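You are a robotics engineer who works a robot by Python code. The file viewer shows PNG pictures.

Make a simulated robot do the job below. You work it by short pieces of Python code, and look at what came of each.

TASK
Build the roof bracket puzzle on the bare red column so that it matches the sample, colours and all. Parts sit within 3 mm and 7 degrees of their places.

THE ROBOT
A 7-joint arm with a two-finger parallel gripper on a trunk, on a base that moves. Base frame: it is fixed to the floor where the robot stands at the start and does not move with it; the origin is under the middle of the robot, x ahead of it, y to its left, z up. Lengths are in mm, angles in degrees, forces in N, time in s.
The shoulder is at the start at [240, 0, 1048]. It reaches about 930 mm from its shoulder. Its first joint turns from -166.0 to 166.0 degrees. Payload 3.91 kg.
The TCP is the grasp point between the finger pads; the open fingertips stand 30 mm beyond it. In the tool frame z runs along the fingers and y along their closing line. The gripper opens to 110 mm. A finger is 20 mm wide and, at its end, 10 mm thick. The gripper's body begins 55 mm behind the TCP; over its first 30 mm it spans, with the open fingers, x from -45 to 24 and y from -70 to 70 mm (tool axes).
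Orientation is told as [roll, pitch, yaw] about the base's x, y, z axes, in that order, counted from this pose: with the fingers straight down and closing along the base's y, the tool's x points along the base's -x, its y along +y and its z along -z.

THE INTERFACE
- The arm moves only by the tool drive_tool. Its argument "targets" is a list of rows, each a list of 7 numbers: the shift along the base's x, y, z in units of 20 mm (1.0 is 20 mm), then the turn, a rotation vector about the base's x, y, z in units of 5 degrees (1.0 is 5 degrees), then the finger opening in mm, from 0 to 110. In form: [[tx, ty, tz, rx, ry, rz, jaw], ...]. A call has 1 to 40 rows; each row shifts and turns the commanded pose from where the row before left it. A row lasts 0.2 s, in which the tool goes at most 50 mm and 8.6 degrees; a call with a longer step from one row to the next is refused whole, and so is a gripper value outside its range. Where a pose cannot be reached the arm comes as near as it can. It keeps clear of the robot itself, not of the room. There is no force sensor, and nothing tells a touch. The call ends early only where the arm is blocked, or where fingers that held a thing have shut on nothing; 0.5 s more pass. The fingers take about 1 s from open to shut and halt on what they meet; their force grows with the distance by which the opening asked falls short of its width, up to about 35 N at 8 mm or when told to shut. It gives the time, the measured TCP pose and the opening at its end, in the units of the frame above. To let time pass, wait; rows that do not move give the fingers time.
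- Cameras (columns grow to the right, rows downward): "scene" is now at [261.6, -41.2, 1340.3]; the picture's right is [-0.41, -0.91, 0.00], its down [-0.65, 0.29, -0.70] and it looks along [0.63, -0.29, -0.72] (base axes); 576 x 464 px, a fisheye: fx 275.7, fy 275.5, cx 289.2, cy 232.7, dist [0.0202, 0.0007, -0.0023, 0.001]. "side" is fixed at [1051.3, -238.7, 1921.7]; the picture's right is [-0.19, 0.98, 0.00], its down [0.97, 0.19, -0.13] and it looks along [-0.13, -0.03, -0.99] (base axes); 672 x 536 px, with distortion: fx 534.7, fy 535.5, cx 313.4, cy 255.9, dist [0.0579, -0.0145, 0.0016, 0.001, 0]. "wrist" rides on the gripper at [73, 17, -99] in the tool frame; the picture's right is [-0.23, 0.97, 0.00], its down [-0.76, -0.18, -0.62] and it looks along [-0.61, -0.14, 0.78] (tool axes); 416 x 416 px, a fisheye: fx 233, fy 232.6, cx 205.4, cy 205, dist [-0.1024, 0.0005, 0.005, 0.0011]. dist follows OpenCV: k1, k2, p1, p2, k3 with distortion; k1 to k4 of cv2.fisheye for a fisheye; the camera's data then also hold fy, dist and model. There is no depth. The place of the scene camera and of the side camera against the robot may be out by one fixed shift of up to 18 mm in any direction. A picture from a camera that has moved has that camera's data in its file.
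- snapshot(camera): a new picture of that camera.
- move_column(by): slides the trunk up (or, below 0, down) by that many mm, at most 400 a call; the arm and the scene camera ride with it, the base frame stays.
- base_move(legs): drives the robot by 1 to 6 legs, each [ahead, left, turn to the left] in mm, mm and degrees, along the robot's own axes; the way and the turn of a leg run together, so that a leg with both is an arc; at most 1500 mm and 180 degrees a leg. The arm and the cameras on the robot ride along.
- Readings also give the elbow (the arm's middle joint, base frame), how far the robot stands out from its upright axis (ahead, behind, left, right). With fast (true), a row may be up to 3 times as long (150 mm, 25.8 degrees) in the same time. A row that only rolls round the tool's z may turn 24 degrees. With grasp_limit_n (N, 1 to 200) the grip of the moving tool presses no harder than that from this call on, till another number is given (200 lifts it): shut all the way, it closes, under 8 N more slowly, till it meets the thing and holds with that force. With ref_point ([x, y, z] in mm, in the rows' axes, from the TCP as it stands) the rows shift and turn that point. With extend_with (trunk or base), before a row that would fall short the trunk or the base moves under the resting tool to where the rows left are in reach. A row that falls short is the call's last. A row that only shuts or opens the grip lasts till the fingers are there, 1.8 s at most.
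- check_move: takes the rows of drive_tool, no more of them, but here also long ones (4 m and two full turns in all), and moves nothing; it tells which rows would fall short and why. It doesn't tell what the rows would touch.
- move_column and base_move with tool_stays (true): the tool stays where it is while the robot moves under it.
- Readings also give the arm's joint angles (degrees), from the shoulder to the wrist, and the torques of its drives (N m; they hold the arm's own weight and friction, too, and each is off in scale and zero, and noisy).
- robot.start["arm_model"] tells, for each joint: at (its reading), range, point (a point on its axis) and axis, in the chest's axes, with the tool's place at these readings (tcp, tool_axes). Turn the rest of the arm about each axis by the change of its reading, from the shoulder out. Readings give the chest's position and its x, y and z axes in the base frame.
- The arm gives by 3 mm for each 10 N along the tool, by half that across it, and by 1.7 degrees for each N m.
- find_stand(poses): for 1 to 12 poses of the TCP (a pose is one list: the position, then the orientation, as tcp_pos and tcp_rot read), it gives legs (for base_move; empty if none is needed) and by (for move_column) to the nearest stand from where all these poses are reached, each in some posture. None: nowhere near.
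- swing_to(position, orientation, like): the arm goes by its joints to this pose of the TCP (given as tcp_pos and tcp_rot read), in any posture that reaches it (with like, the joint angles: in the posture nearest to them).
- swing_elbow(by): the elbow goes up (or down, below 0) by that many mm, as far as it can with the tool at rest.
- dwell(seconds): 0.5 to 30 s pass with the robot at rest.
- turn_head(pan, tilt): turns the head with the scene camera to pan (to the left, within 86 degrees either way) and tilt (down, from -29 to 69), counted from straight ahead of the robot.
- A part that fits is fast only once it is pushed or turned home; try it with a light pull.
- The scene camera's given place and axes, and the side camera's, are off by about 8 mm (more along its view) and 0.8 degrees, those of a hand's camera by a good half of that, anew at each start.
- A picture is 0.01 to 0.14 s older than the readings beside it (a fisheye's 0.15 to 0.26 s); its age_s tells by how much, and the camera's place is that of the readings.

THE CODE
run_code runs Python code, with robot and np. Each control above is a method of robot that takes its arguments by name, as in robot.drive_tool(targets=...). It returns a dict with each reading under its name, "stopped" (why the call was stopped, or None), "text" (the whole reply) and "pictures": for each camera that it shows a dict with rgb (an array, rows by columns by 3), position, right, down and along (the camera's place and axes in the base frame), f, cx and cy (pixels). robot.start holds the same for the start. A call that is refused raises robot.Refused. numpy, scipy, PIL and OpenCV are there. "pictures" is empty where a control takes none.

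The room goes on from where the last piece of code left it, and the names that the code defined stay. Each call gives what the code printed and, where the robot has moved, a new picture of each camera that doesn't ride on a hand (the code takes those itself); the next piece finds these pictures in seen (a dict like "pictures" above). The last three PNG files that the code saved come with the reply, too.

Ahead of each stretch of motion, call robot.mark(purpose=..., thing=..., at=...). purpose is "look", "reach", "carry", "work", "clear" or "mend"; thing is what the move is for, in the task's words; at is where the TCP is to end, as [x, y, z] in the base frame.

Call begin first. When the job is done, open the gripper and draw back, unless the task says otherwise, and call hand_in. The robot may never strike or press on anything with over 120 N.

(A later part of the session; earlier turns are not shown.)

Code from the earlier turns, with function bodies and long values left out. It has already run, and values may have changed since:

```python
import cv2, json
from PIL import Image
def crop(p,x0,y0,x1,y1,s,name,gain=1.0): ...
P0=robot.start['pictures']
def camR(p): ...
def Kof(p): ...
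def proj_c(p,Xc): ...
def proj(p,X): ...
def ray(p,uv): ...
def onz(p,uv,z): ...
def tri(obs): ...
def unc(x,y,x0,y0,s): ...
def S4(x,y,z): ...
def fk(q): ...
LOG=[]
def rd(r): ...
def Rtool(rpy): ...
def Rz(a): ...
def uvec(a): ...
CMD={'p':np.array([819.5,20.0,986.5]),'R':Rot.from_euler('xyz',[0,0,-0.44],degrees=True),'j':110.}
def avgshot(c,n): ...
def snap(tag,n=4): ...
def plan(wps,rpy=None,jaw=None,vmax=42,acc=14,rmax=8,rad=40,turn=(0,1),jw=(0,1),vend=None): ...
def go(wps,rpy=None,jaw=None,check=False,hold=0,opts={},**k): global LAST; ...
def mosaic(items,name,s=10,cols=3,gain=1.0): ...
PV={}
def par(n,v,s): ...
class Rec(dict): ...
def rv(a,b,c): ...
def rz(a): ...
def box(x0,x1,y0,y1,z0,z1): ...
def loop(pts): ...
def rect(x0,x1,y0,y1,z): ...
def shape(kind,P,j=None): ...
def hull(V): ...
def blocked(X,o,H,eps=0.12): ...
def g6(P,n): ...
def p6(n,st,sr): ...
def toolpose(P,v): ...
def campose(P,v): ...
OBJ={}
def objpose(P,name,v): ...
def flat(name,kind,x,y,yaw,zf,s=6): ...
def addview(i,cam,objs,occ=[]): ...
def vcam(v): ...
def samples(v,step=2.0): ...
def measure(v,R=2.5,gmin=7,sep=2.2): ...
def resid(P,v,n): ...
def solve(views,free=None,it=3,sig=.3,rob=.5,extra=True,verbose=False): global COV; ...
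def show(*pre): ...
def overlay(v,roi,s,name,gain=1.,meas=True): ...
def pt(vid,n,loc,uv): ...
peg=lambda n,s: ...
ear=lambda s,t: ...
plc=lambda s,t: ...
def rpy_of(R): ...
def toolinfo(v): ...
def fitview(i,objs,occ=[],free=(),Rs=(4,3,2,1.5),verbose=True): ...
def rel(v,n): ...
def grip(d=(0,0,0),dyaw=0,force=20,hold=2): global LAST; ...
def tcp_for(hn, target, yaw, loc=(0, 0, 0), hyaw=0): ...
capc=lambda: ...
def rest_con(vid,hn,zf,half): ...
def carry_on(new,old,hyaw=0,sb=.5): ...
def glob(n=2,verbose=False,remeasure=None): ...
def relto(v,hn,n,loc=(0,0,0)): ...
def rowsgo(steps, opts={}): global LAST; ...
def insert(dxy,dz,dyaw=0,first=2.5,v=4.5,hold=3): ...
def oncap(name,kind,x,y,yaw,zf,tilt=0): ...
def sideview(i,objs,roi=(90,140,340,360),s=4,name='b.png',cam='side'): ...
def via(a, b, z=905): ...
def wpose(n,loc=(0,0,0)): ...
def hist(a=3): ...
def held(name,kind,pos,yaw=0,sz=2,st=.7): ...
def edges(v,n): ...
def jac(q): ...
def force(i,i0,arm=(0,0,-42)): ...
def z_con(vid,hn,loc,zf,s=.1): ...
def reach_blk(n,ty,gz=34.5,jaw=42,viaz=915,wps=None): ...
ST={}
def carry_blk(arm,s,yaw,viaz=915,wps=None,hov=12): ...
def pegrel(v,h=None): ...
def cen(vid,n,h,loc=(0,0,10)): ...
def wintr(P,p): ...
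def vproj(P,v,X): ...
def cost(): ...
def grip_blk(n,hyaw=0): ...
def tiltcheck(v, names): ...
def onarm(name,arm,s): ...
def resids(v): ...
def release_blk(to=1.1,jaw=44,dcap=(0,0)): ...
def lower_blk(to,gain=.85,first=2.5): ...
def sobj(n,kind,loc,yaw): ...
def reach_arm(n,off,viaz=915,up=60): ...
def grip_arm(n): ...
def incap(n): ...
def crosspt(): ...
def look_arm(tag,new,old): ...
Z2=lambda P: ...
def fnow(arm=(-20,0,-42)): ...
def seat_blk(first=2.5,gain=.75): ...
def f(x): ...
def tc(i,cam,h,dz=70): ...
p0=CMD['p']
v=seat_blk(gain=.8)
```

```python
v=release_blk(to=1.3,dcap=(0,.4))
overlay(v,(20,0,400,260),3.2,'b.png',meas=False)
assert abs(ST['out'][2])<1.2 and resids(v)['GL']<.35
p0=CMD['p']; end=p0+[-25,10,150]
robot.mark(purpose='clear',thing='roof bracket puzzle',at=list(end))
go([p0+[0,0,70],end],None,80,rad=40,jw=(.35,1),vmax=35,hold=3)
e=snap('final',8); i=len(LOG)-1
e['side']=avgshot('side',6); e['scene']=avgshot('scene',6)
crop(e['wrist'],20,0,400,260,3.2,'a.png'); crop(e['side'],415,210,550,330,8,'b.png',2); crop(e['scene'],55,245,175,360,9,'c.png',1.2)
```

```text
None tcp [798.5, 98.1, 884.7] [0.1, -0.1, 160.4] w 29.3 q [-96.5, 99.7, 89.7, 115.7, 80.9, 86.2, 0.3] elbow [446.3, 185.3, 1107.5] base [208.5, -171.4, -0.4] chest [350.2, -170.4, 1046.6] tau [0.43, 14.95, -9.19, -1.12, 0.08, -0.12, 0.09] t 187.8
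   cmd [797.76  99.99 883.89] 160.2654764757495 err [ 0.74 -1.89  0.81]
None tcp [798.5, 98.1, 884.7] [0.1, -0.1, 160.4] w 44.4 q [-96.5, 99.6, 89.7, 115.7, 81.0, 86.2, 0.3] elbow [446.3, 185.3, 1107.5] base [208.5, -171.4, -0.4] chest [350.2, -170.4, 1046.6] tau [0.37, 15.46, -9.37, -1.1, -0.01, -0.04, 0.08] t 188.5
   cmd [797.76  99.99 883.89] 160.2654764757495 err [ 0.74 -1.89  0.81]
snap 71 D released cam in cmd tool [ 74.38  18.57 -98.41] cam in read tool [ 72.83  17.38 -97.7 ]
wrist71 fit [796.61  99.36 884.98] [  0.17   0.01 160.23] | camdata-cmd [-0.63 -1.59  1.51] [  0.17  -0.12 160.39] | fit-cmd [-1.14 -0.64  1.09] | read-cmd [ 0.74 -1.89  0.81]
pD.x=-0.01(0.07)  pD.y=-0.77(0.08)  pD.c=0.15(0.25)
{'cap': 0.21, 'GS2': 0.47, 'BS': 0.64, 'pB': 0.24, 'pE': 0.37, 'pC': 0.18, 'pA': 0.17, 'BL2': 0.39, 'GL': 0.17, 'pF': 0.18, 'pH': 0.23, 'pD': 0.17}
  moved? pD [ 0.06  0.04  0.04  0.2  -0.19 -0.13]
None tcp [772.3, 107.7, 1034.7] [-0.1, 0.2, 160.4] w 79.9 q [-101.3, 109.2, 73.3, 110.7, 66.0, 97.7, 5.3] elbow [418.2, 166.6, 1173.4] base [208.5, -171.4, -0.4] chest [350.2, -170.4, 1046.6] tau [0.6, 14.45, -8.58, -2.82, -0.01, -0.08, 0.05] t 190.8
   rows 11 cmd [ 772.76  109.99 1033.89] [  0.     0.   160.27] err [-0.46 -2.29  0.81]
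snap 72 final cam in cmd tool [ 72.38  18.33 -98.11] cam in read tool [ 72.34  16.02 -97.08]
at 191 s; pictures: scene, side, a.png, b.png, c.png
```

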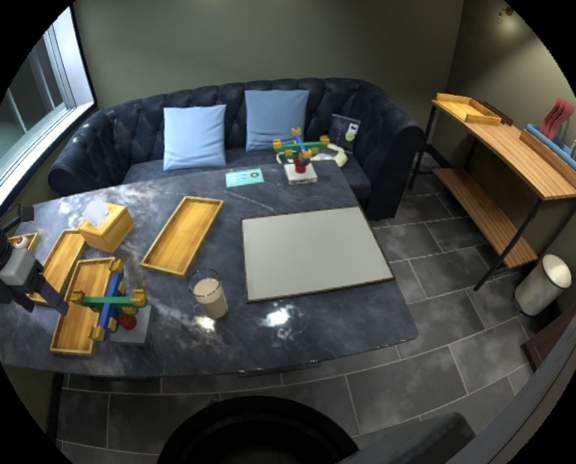

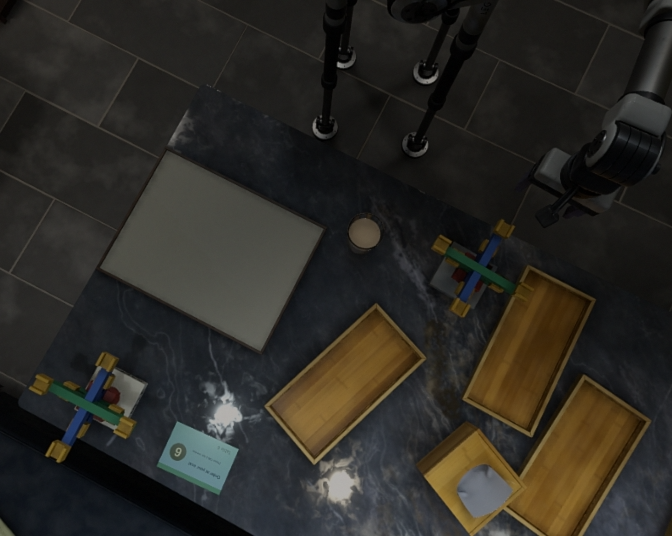

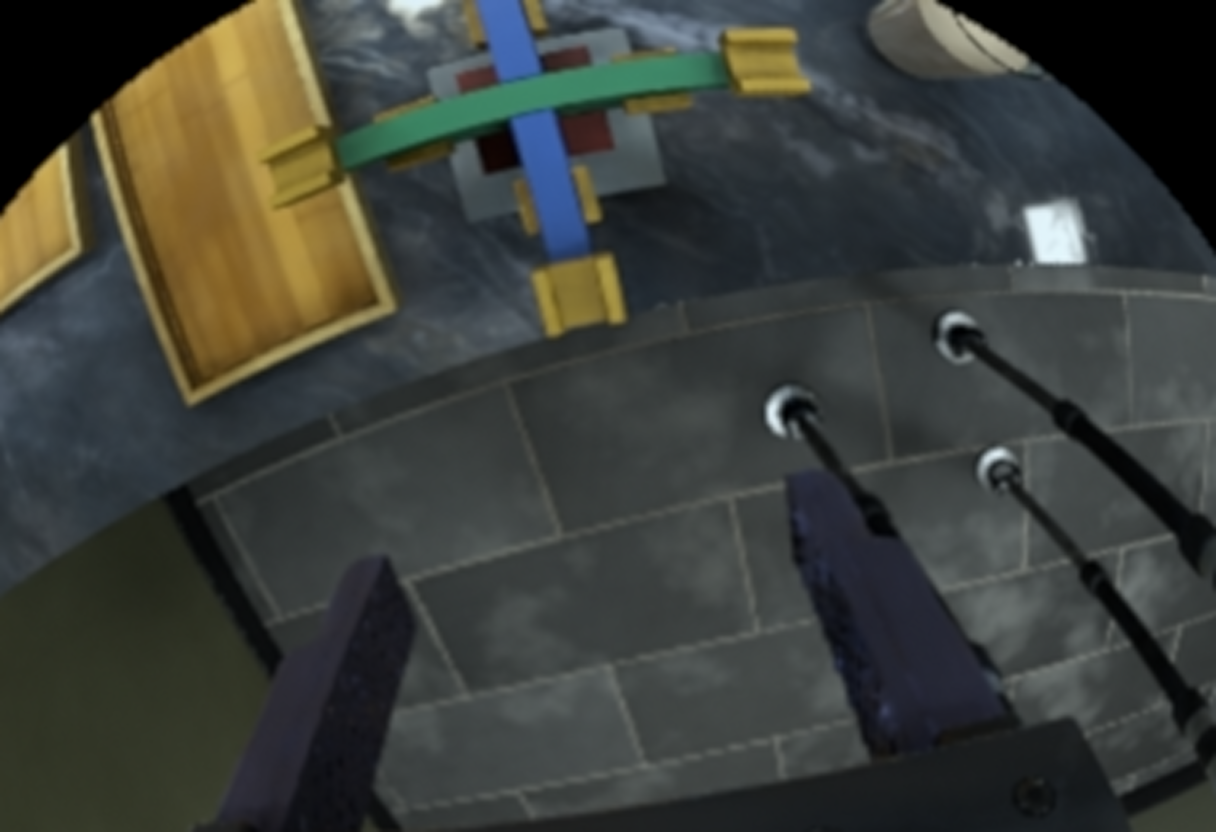

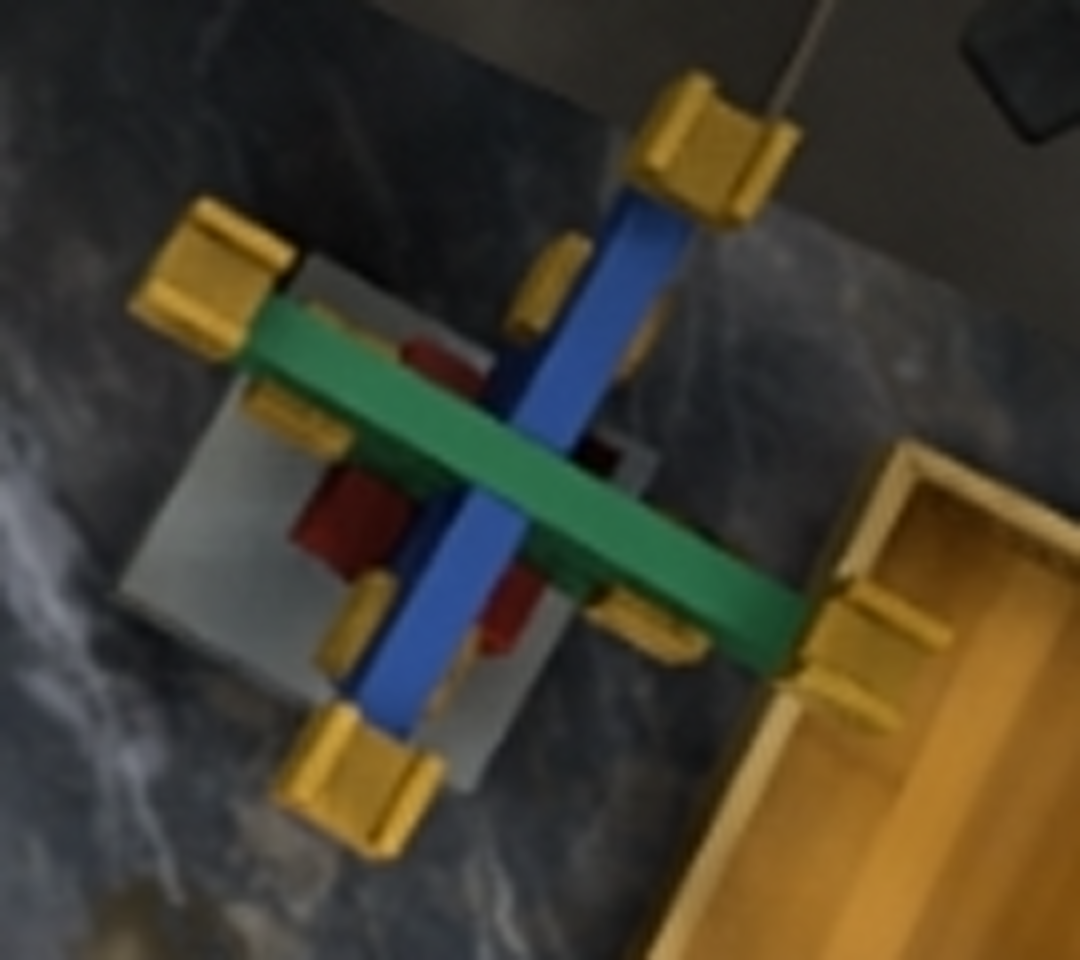

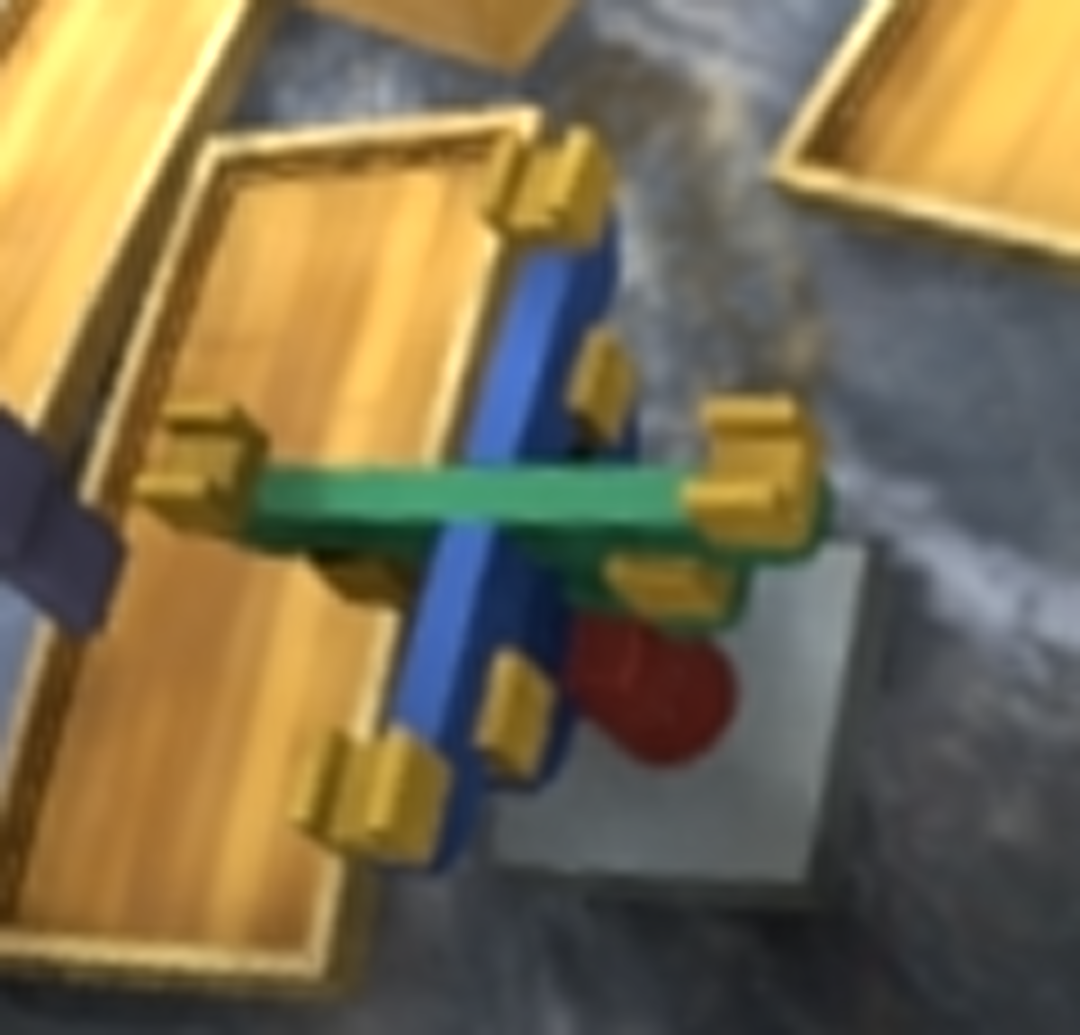

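```python
L1=PV['ah']+PV['sk']; L2=Z2(PV); FIN=[]
def fobj(n,kind,loc,yaw):
    n='f_'+n; p6(n+'.',2,3)
    def f(P,v):
        dR,dt=g6(P,n+'.'); Rc=rz(P['cap.c']); return Rc@dR@rz(yaw),np.array([P['cap.x'],P['cap.y'],P['zc']])+Rc@(np.array(loc,float)+dt)
    OBJ[n]=(kind,f); FIN.append(n)
fobj('gs','gs',(0,0,L1),90); fobj('bs','bs',(0,0,L1),0); fobj('gl','gl',(0,0,L2),90); fobj('bl','bl',(0,0,L2),0)
for s in(1,-1):
    for r_,z in((50,L1),(90,L2)): fobj('x%d'%(s*r_),'blk',(s*r_,0,z+PV['skb']),0); fobj('y%d'%(s*r_),'blk',(0,s*r_,z+PV['skb']),90)
us=[addview(71,'wrist',['cap']+FIN),addview(72,'wrist',['cap']+FIN),addview(72,'side',['cap']+FIN),addview(72,'scene',['cap']+FIN)]
ids=tuple(u['id']+'.' for u in us)
for R in(3,2):
    for u in us: measure(u,R,gmin=5)
    solve(us,free=lambda k:k.startswith(ids),extra=False)
for R in(2,1.5):
    for u in us: measure(u,R,gmin=5)
    solve(us,free=lambda k:k.startswith(ids+('f_',)),extra=False)
for n in FIN: print('%-8s'%n,np.array([PV[n+'.'+k] for k in 'xyzabc']),'+-',np.array([COV.get(n+'.'+k,9) for k in 'xyzabc']))
overlay(us[2],(415,210,550,330),8,'a.png',2,False); overlay(us[3],(55,245,175,360),9,'b.png',1.2,False)
a=cv2.cvtColor(P0['side']['rgb'].astype(np.float32),cv2.COLOR_RGB2GRAY); b=cv2.cvtColor(LOG[72]['side']['rgb'],cv2.COLOR_RGB2GRAY); b*=np.median(a)/np.median(b)
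Image.fromarray(np.clip(cv2.resize(np.dstack([a,b,b]),None,fx=1.6,fy=1.6)*2,0,255).astype(np.uint8)).save('c.png')
```

```text
f_gs     [-0.71 -0.35 -0.42  0.82 -1.23  0.22] +- [0.36 1.91 1.52 2.34 1.24 0.49]
f_bs     [-0.   -0.75  0.67  1.63 -0.68  0.22] +- [2.   0.32 1.11 1.04 1.83 0.49]
f_gl     [-0.16 -1.18  1.27 -0.11 -0.75  0.3 ] +- [0.09 0.85 0.35 0.42 0.72 0.11]
f_bl     [-0.67 -0.95  1.11  1.85 -0.4   0.45] +- [0.12 0.11 0.37 0.59 0.38 0.11]
f_x50    [-0.46 -0.4   0.37 -0.38 -1.62  0.08] +- [0.37 0.33 0.7  1.05 1.24 1.02]
f_y50    [-0.2  -0.97  0.64  0.03  0.48 -0.35] +- [0.2  0.23 0.44 0.71 0.66 0.49]
f_x90    [-0.34 -0.78  2.05 -0.45 -0.87 -0.16] +- [0.36 0.51 0.51 1.54 1.98 1.26]
f_y90    [-0.3  -1.45  0.75  0.75 -0.    0.3 ] +- [0.14 0.21 0.28 0.33 0.39 0.33]
f_x-50   [-0.81 -1.02  0.34  0.16  0.84  0.09] +- [0.21 0.24 0.51 0.76 0.62 0.45]
f_y-50   [-0.2  -0.99  0.82 -1.61  0.43 -0.86] +- [0.27 0.22 0.52 0.66 0.87 0.56]
f_x-90   [-0.19 -1.96  0.61  0.38  0.05  0.23] +- [0.16 0.17 0.3  0.48 0.33 0.31]
f_y-90   [ 0.32 -0.99  0.75 -0.61  0.39 -0.42] +- [0.19 0.14 0.25 0.29 0.56 0.35]
at 191 s; pictures: a.png, b.png, c.png
```

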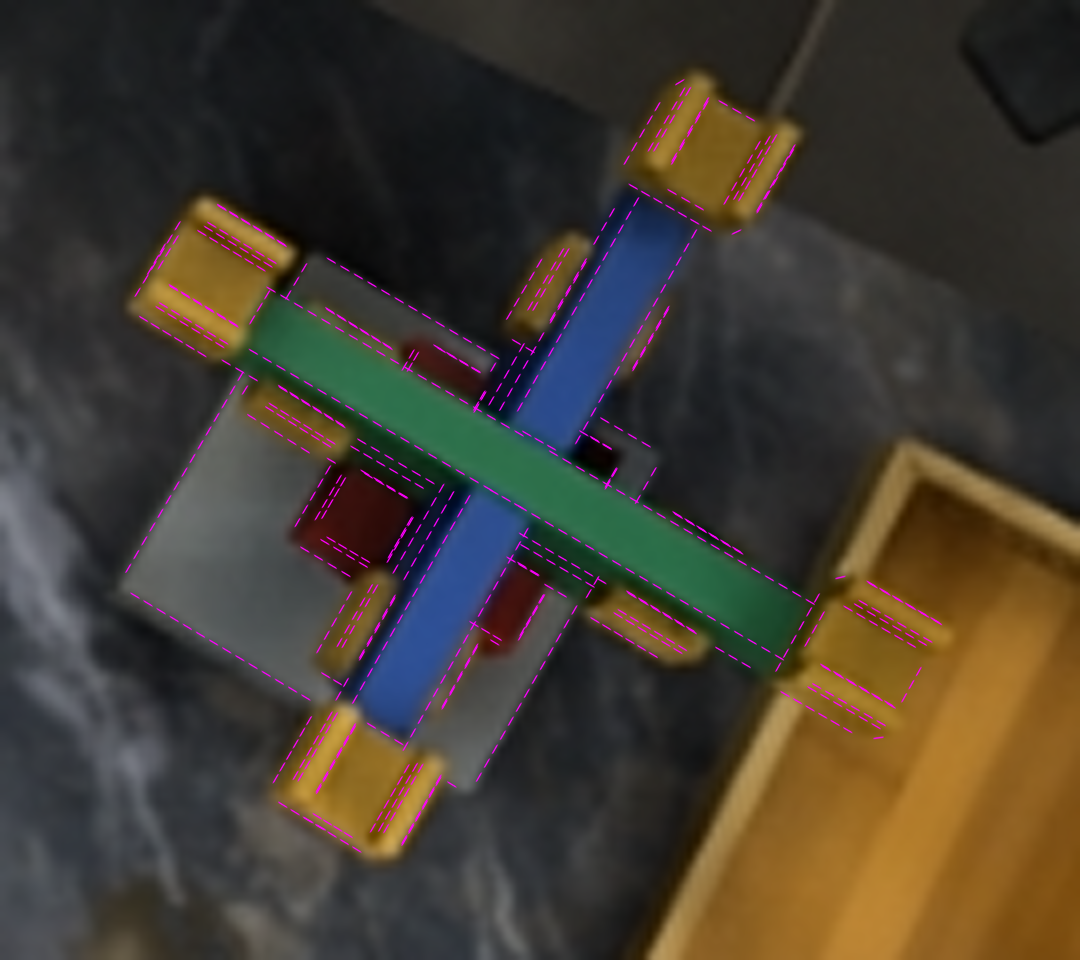

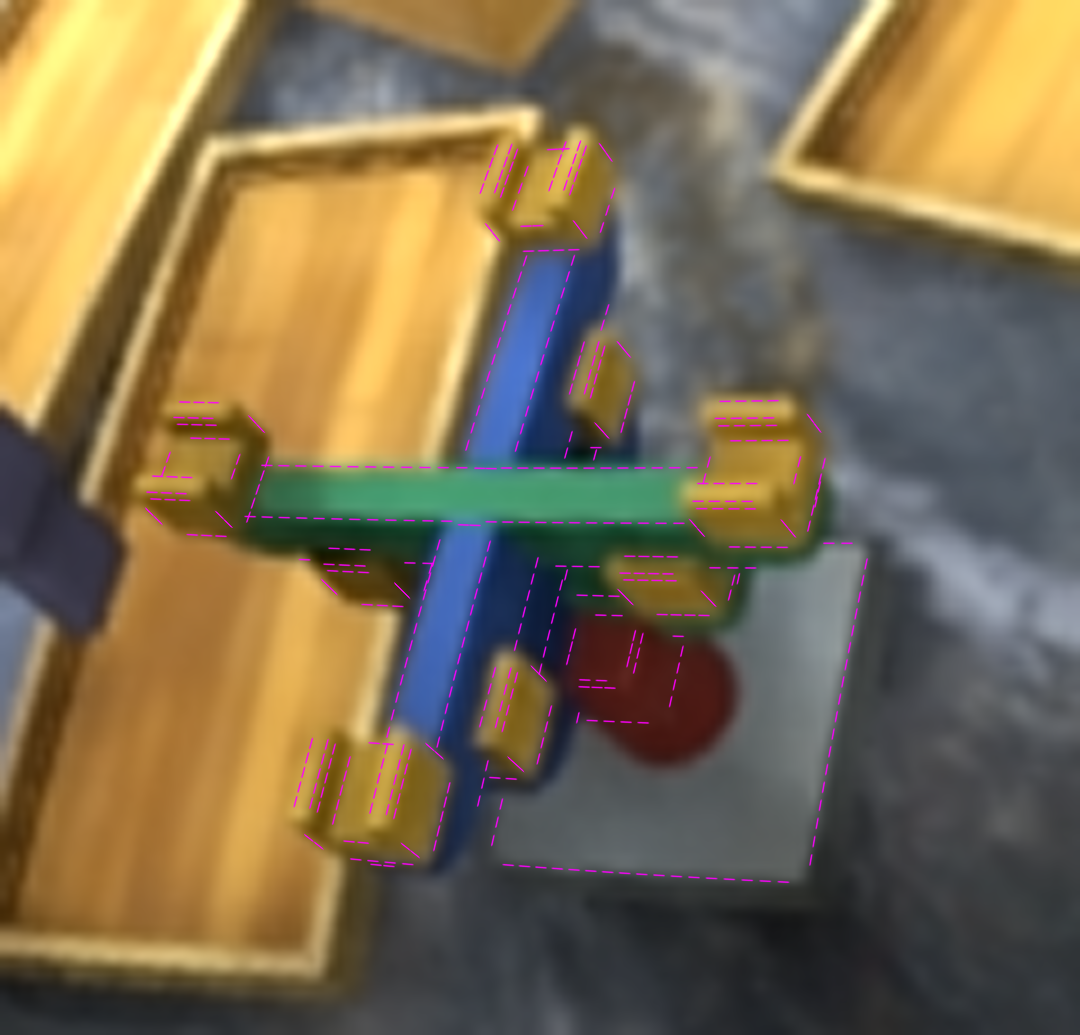

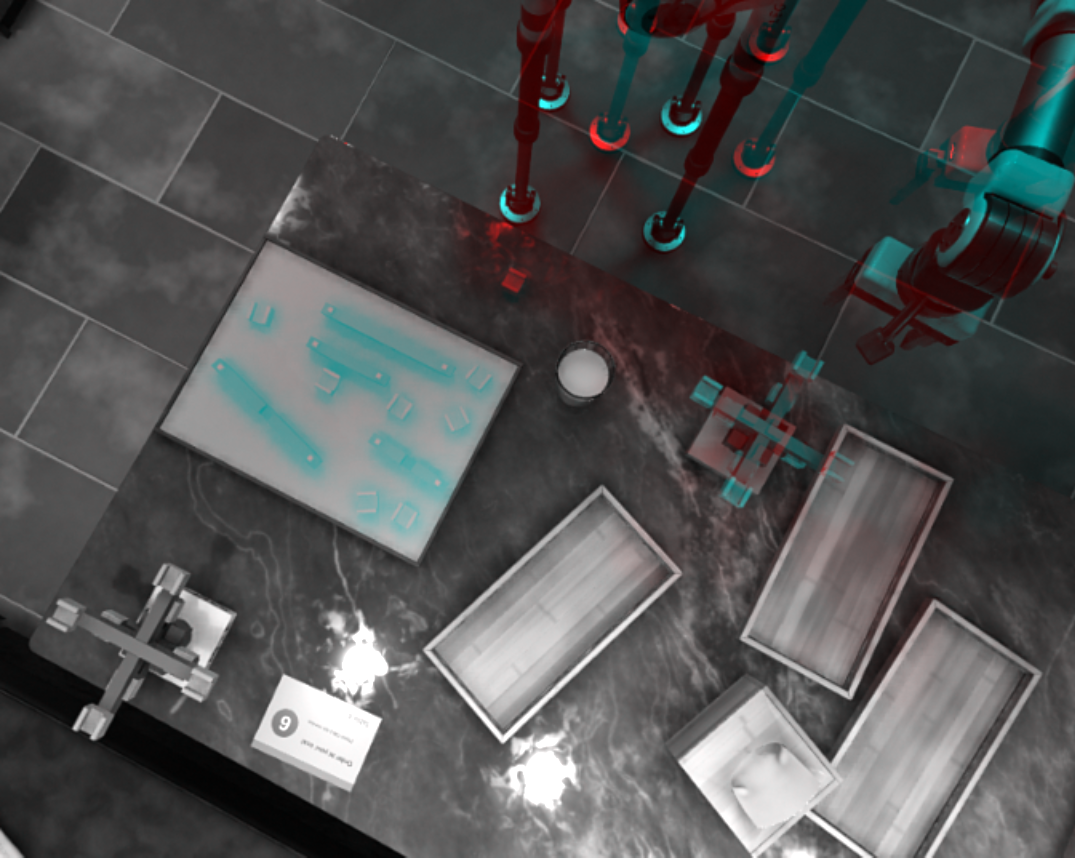

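Request:
hand_in()

```text
Handed in.
```

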